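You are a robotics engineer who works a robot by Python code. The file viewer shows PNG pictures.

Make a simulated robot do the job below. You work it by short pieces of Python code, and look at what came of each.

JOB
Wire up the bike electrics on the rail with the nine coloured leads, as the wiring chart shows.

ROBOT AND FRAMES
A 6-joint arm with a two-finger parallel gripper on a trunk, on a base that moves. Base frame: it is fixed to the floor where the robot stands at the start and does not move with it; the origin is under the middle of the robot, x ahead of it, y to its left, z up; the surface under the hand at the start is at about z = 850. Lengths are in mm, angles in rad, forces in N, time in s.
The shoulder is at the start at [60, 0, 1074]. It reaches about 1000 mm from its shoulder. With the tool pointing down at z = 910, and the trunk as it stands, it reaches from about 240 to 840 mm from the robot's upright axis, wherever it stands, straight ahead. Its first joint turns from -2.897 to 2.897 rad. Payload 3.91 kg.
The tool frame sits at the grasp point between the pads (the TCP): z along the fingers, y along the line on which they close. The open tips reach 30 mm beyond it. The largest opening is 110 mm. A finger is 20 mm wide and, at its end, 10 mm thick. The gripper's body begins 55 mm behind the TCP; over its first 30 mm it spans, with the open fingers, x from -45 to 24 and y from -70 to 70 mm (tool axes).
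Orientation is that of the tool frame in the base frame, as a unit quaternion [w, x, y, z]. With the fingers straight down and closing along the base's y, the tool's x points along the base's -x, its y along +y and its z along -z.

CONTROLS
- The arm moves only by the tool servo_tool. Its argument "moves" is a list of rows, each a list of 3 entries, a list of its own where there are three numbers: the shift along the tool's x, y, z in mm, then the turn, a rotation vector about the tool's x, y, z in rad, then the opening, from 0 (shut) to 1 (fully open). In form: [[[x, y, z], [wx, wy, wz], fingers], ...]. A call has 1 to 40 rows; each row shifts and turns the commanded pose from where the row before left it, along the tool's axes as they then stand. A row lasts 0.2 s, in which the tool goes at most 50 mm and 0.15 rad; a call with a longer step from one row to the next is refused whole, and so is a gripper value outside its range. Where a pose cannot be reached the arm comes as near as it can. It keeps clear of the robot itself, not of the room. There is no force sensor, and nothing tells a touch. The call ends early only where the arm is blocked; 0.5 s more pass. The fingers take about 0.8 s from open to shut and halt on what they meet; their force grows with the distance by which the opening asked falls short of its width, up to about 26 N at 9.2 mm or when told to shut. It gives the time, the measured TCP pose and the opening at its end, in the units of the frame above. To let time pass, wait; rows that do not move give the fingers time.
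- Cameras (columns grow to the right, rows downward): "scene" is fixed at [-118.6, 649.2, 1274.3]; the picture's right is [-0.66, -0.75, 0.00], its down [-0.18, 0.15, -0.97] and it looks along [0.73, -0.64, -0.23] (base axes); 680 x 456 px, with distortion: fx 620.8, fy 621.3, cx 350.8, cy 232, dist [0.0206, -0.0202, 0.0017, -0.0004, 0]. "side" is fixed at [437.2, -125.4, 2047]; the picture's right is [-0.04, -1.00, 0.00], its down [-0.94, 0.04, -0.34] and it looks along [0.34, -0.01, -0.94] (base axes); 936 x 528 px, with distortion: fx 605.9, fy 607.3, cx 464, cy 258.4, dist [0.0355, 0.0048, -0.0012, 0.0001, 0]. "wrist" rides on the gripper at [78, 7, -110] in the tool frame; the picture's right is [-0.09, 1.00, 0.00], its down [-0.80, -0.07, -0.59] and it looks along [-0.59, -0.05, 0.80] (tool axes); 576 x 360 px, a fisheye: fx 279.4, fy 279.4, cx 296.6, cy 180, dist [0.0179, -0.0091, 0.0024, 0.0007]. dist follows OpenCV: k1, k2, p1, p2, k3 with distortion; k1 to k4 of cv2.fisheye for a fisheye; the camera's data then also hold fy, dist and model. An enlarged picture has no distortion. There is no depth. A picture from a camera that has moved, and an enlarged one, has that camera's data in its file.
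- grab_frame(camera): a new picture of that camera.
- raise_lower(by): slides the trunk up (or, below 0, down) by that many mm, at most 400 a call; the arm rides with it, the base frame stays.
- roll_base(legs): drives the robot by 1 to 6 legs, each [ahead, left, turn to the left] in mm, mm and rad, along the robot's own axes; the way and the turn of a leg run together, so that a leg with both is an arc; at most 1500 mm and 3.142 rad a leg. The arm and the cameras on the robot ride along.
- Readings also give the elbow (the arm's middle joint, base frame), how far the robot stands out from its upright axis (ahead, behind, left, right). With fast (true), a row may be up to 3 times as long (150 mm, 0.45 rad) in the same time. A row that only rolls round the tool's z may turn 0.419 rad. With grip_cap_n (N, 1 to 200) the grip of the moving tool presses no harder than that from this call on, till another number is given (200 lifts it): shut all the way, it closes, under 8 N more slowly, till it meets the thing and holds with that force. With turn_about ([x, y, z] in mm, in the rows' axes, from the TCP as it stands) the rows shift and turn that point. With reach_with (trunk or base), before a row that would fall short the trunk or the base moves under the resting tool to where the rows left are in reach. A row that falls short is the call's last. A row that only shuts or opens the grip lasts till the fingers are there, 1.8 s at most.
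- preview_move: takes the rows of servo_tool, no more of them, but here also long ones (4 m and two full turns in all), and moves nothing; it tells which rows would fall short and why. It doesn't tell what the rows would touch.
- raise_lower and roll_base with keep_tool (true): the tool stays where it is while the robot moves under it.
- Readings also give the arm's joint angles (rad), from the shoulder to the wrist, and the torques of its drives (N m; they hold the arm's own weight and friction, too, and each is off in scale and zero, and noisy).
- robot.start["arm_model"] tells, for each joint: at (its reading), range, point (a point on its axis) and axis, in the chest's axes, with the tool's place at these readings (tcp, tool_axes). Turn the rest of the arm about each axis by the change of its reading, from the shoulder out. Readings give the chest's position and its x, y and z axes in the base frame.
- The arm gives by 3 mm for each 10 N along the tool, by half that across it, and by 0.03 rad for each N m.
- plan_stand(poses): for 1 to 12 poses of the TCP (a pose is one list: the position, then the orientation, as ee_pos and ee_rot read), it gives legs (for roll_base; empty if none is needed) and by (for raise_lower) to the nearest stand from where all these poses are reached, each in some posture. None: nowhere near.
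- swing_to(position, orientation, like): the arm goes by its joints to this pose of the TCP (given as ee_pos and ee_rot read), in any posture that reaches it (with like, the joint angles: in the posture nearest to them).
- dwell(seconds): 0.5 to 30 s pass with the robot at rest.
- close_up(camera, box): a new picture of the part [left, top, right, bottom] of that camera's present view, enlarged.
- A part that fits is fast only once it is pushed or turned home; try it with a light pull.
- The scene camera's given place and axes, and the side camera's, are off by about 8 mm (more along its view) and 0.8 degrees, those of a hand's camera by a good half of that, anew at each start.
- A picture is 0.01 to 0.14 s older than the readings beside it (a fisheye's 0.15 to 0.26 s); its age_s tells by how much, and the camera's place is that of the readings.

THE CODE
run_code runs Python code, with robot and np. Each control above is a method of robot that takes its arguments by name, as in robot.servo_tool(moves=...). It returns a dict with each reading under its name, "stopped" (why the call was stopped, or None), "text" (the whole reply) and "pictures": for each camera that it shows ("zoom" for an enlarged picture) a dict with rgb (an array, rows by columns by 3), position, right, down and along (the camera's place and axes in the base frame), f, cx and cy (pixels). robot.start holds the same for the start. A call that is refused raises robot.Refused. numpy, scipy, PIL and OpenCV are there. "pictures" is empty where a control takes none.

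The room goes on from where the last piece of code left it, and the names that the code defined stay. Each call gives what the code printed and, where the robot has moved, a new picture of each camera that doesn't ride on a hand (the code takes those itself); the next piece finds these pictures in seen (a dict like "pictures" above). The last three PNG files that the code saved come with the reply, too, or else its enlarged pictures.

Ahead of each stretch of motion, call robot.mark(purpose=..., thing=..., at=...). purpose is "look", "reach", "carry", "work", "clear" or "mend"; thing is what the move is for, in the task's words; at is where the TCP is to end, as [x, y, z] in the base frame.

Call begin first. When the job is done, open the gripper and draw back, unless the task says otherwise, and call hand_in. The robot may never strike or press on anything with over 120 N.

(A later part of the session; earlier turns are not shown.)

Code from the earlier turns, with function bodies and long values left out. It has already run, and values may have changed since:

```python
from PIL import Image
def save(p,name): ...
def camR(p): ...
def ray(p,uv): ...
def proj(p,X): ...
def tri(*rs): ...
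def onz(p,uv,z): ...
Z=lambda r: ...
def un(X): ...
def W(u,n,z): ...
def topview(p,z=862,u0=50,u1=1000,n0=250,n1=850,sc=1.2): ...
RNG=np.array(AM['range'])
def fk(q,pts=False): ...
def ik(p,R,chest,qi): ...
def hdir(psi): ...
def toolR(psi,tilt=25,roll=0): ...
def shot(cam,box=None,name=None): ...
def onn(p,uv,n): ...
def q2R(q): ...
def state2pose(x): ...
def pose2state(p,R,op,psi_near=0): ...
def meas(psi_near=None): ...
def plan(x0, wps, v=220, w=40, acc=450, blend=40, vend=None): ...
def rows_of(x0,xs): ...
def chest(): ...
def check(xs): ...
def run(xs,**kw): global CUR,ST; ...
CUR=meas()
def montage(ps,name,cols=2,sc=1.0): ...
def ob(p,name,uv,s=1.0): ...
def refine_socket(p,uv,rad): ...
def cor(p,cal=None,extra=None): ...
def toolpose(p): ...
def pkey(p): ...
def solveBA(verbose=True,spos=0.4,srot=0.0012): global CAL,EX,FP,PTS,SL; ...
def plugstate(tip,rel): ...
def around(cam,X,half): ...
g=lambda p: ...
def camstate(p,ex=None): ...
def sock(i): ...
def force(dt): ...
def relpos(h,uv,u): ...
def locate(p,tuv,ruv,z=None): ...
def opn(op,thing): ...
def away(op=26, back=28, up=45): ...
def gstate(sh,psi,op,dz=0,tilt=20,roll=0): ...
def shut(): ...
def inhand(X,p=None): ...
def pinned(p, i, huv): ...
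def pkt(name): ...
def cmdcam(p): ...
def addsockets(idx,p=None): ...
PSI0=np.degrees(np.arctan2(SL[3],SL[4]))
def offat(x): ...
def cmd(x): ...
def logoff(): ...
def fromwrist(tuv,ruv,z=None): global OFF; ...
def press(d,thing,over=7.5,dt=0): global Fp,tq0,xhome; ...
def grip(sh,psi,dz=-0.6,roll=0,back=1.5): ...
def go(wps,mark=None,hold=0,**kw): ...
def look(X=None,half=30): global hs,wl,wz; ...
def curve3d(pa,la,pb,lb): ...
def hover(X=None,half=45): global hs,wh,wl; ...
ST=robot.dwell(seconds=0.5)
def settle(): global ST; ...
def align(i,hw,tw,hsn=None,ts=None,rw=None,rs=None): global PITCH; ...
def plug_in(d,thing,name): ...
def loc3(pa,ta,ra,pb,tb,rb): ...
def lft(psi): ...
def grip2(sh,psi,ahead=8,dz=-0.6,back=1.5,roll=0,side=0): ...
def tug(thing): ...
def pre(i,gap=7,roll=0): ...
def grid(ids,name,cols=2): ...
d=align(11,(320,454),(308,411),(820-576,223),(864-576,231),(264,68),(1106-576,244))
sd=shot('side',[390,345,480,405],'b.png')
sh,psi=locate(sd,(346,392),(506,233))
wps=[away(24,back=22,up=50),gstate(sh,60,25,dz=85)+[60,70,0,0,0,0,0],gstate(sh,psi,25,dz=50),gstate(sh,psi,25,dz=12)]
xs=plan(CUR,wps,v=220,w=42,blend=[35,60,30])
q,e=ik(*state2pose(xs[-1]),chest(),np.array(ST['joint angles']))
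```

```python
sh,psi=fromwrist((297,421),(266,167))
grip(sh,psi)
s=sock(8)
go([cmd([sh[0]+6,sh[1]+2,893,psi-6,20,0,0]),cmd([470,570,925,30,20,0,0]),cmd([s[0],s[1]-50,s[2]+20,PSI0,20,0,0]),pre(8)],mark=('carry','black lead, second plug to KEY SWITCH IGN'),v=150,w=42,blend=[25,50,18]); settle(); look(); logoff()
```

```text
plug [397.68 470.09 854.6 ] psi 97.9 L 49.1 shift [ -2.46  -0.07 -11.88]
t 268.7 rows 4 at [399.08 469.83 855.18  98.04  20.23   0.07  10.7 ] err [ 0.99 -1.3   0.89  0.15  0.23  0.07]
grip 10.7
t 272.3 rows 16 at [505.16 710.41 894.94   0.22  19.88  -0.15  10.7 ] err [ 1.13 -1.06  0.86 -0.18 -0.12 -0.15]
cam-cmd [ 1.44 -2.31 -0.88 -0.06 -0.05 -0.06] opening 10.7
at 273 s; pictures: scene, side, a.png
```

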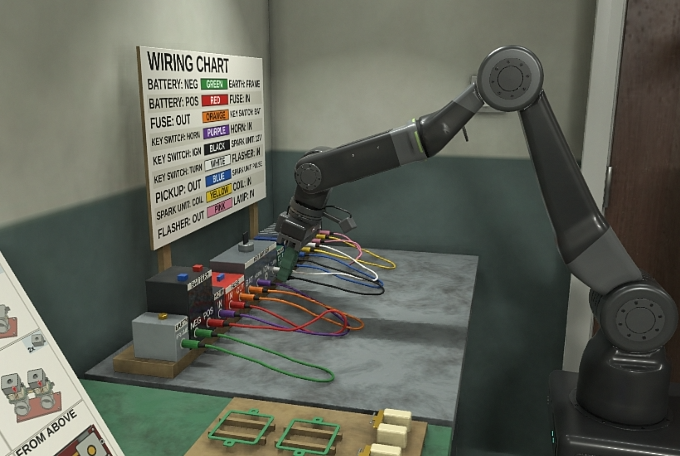

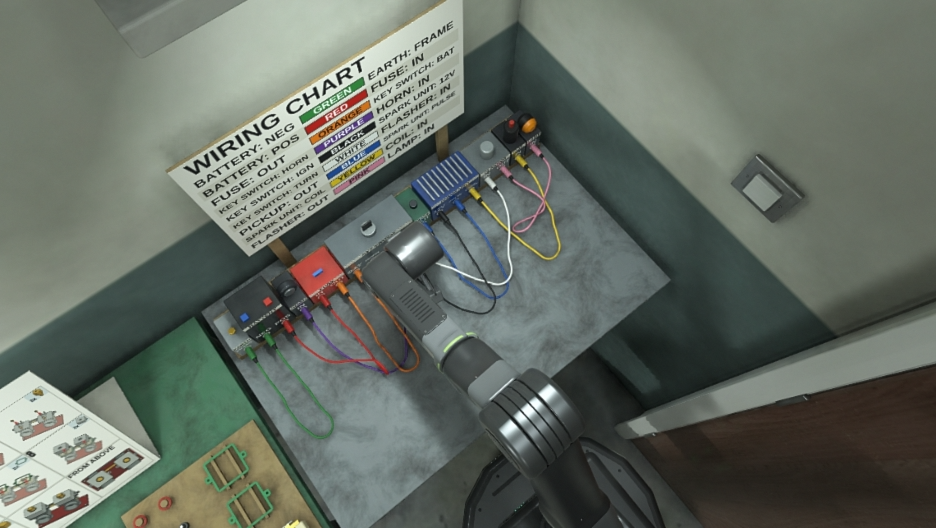

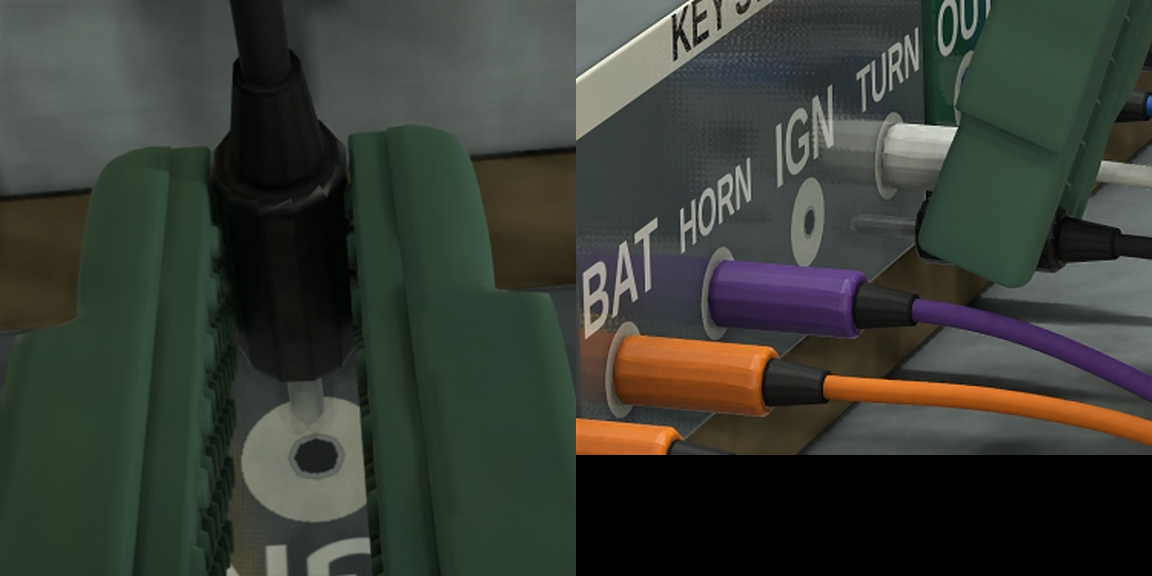

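```python
d=align(8,(317,456),(308,414),(808-576,221),(858-576,224),(264,66),(1116-576,244))
plug_in(d,'black','KEY SWITCH IGN')
```

```text
shifts [0.57 0.51 0.8 ] [ 0.02 -0.05 -0.01] res 0.33 hole-tip [-0.46  9.18 -0.34] in hand [13.54  0.07 -0.55]
len 48.7 yaw 0.4 pitch 0.3
t 274.4 rows 7 at [503.62 732.86 893.28   0.52  19.74  -0.39  10.7 ] err [ 0.19 -7.29 -0.45  0.12 -1.26 -0.39]
push [ 1.59 18.46  0.74] short of home 0.5925010550454317
t 275.2 rows 3 at [503.55 732.85 893.29   0.62  20.26  -0.08  10.7 ] err [ 0.05  2.   -0.44  0.22  0.26 -0.08]
pull [ 1.28 -1.64  0.7 ] short of home 0.6014911923950876
cam-cmd [ 2.54  1.59 -0.99  0.21  0.14  0.01] opening 10.7
at 275 s; pictures: scene, side, a.png
```

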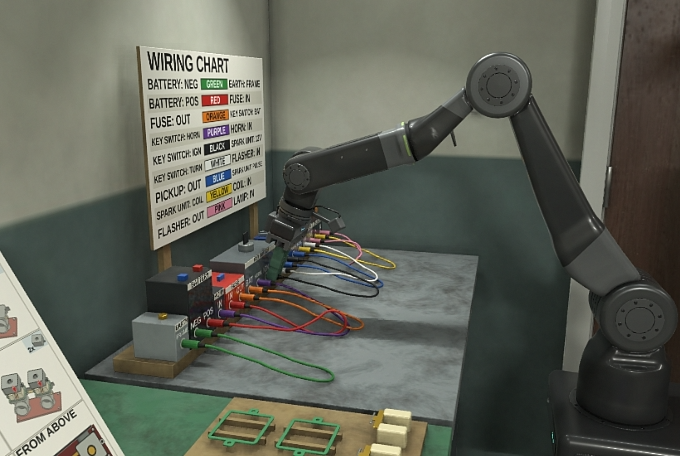

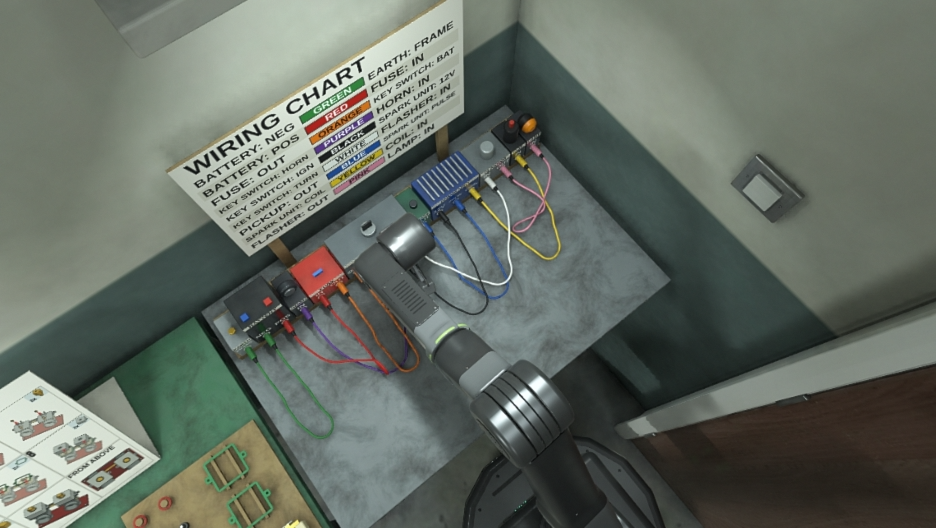

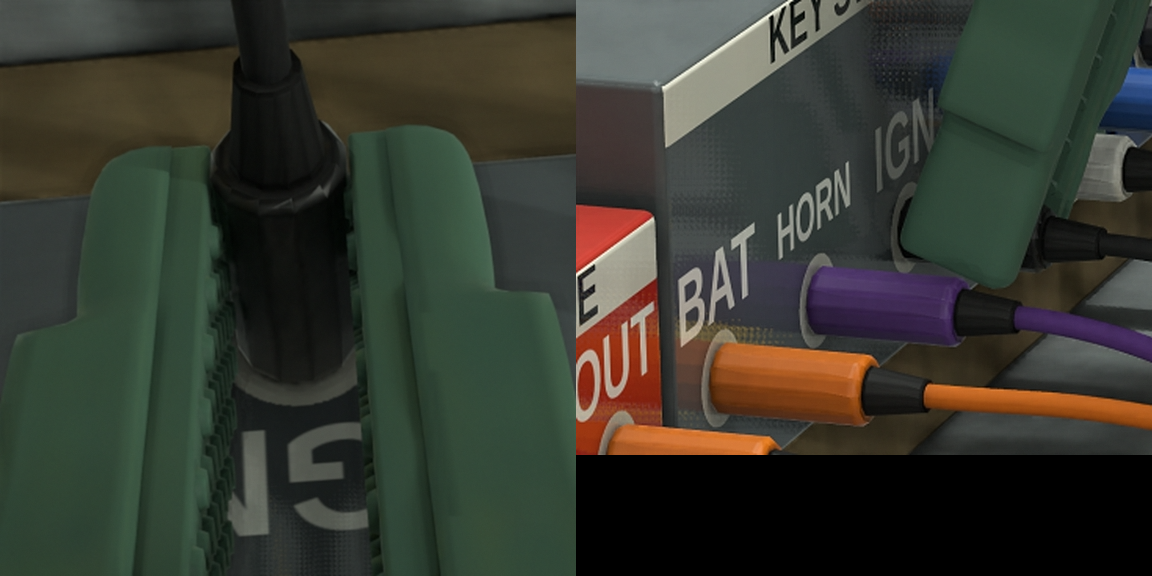

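```python
a=[around('scene',W(*(sock(i)+[21,-15,0])),30) for i in (0,2,4)]
montage([p['rgb'] for p in a[:2]],'a.png'); Image.fromarray(a[2]['rgb']).save('b.png')
```

```text
at 275 s; pictures: a.png, b.png
```

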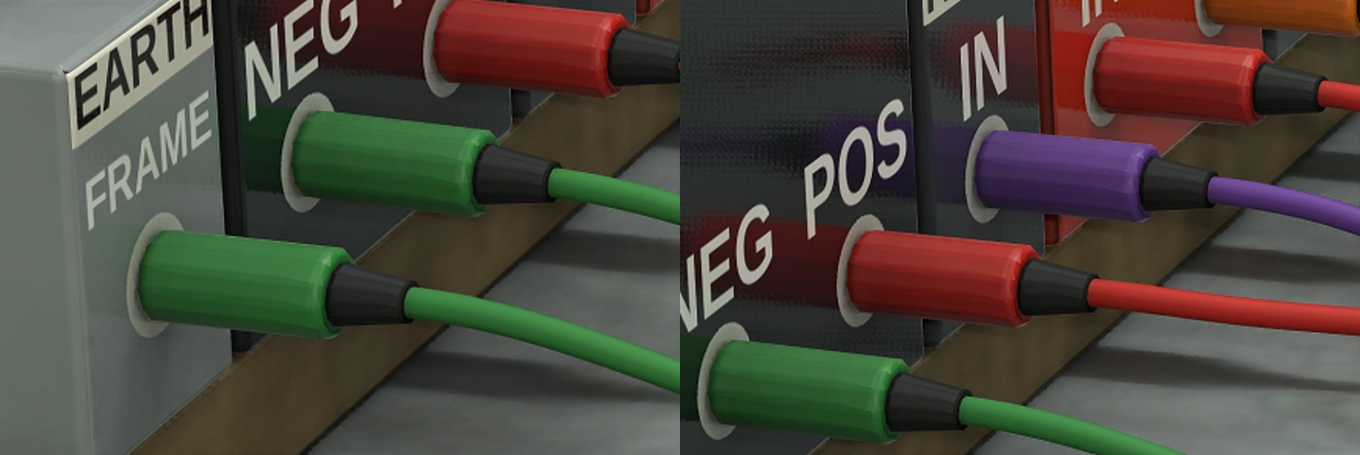

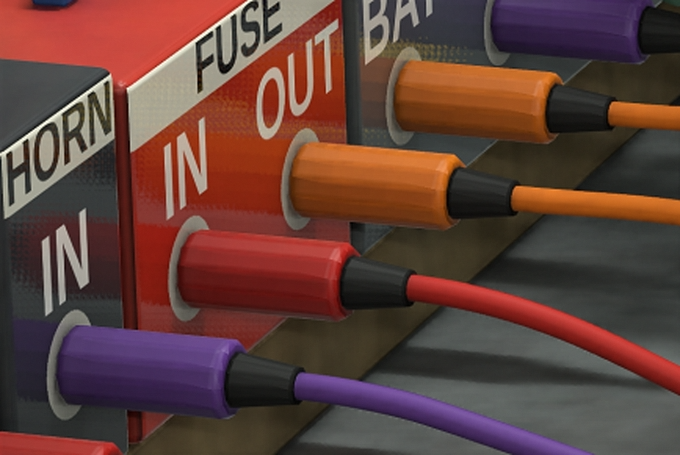

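```python
opn(24,'black plug in KEY SWITCH IGN')
go([away(24,back=22,up=52),[505,630,1000,0,20,0,60],[500,490,1030,0,20,0,110]],mark=('clear','the wired rail'),v=220,w=42,blend=[30,60]); settle()
a=[around('scene',W(*(sock(i)+[21,-15,0])),24) for i in (7,10,13,16)]
Image.fromarray(np.vstack([np.hstack([p['rgb'] for p in a[:2]]),np.hstack([p['rgb'] for p in a[2:]])])).save('a.png')
sd=shot('side',[190,95,610,332],'b.png'); ch=shot('scene',[60,40,375,251],'c.png'); print(ST['opening'])
```

```text
t 276.0 rows 1 at [504.54 731.11 894.44   0.62  20.15  -0.12  23.8 ] err [ 1.03  0.25  0.72  0.22  0.15 -0.12]
t 279.0 rows 10 at [ 502.39  490.63 1029.32    0.23   20.08    0.03  108.7 ] err [ 2.39  0.63 -0.68  0.23  0.08  0.03]
108.7
at 280 s; pictures: scene, side, a.png, b.png, c.png
```

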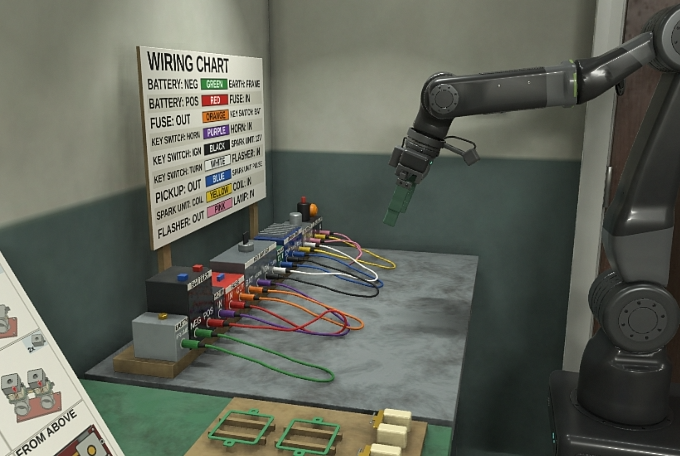

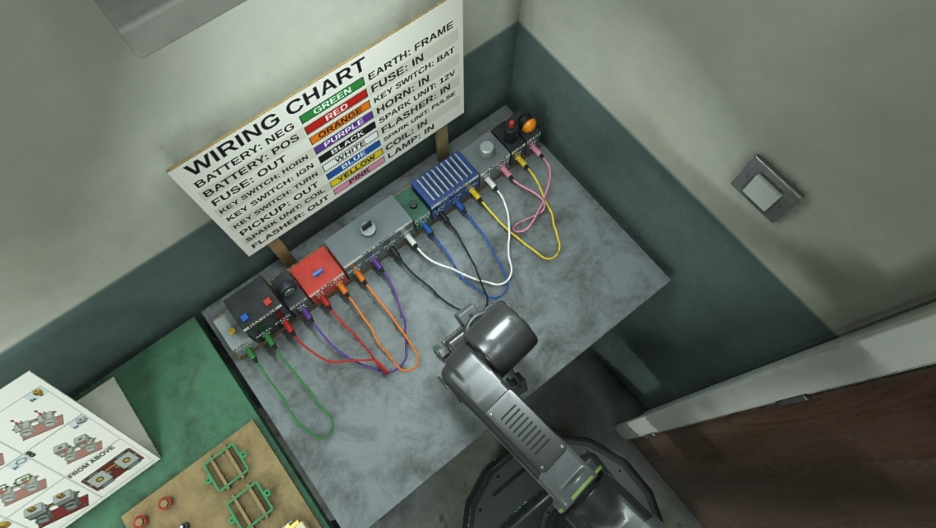

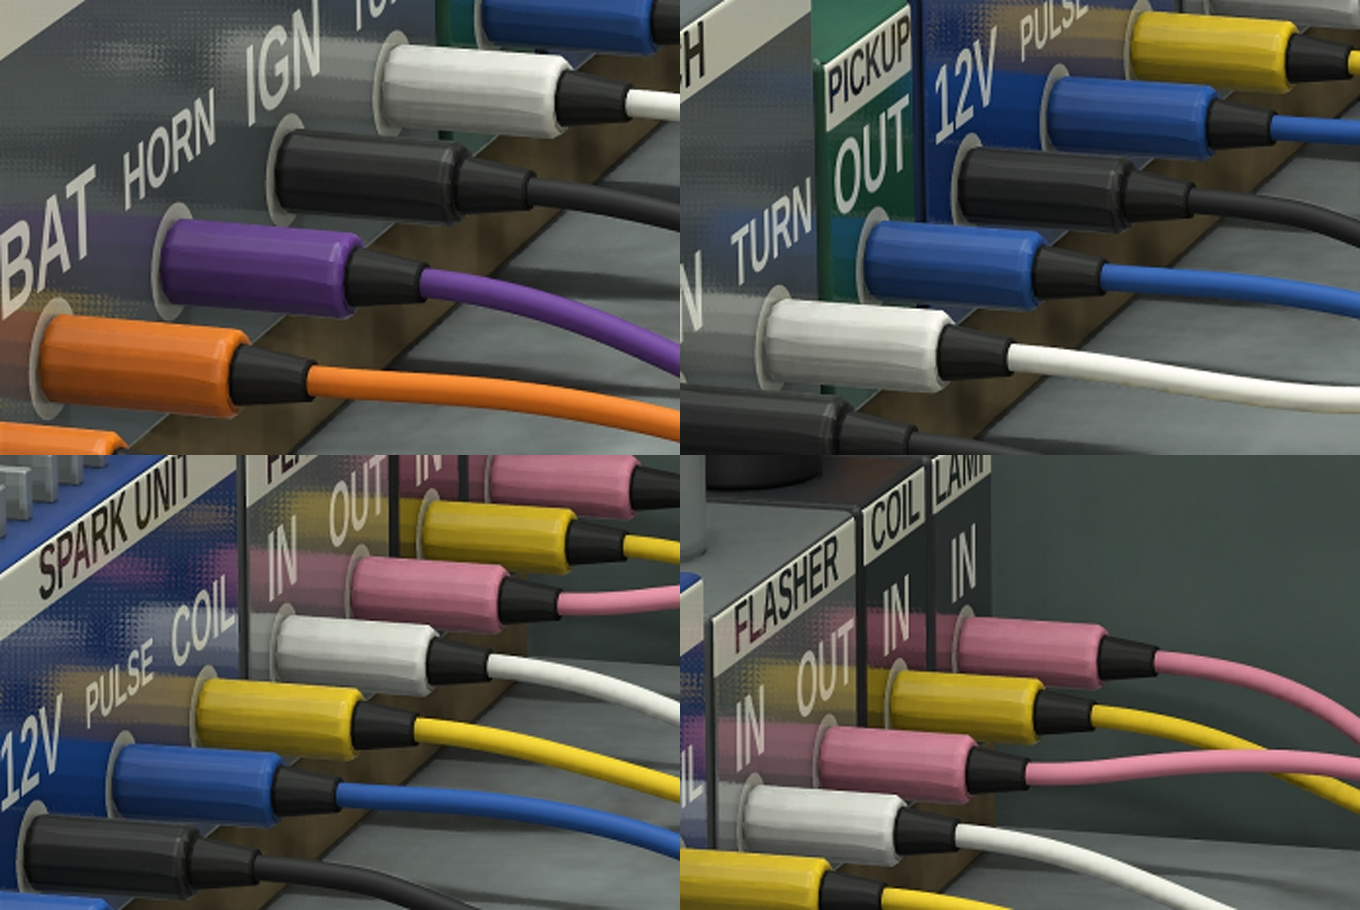

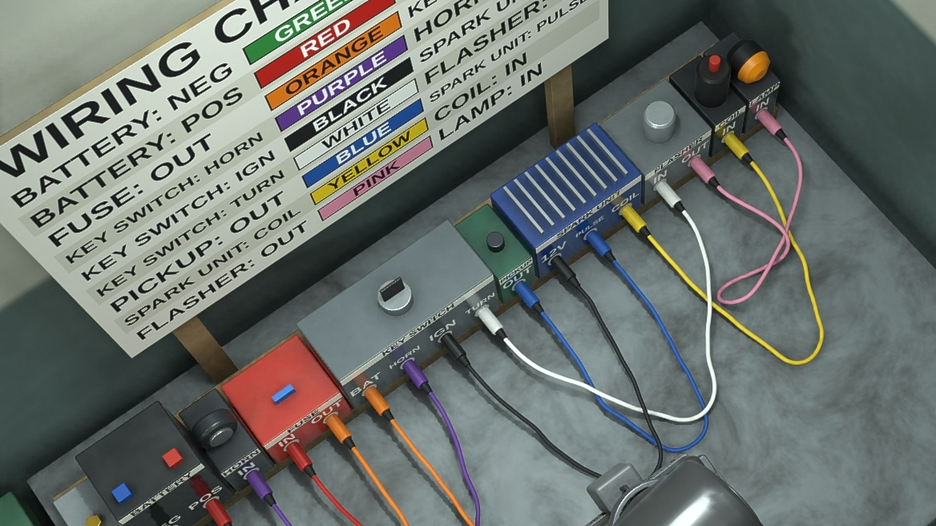

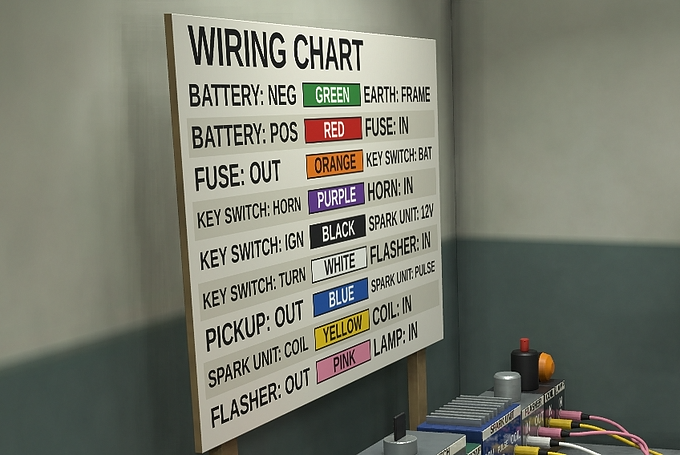

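Request:
hand_in()

```text
Handed in.
```

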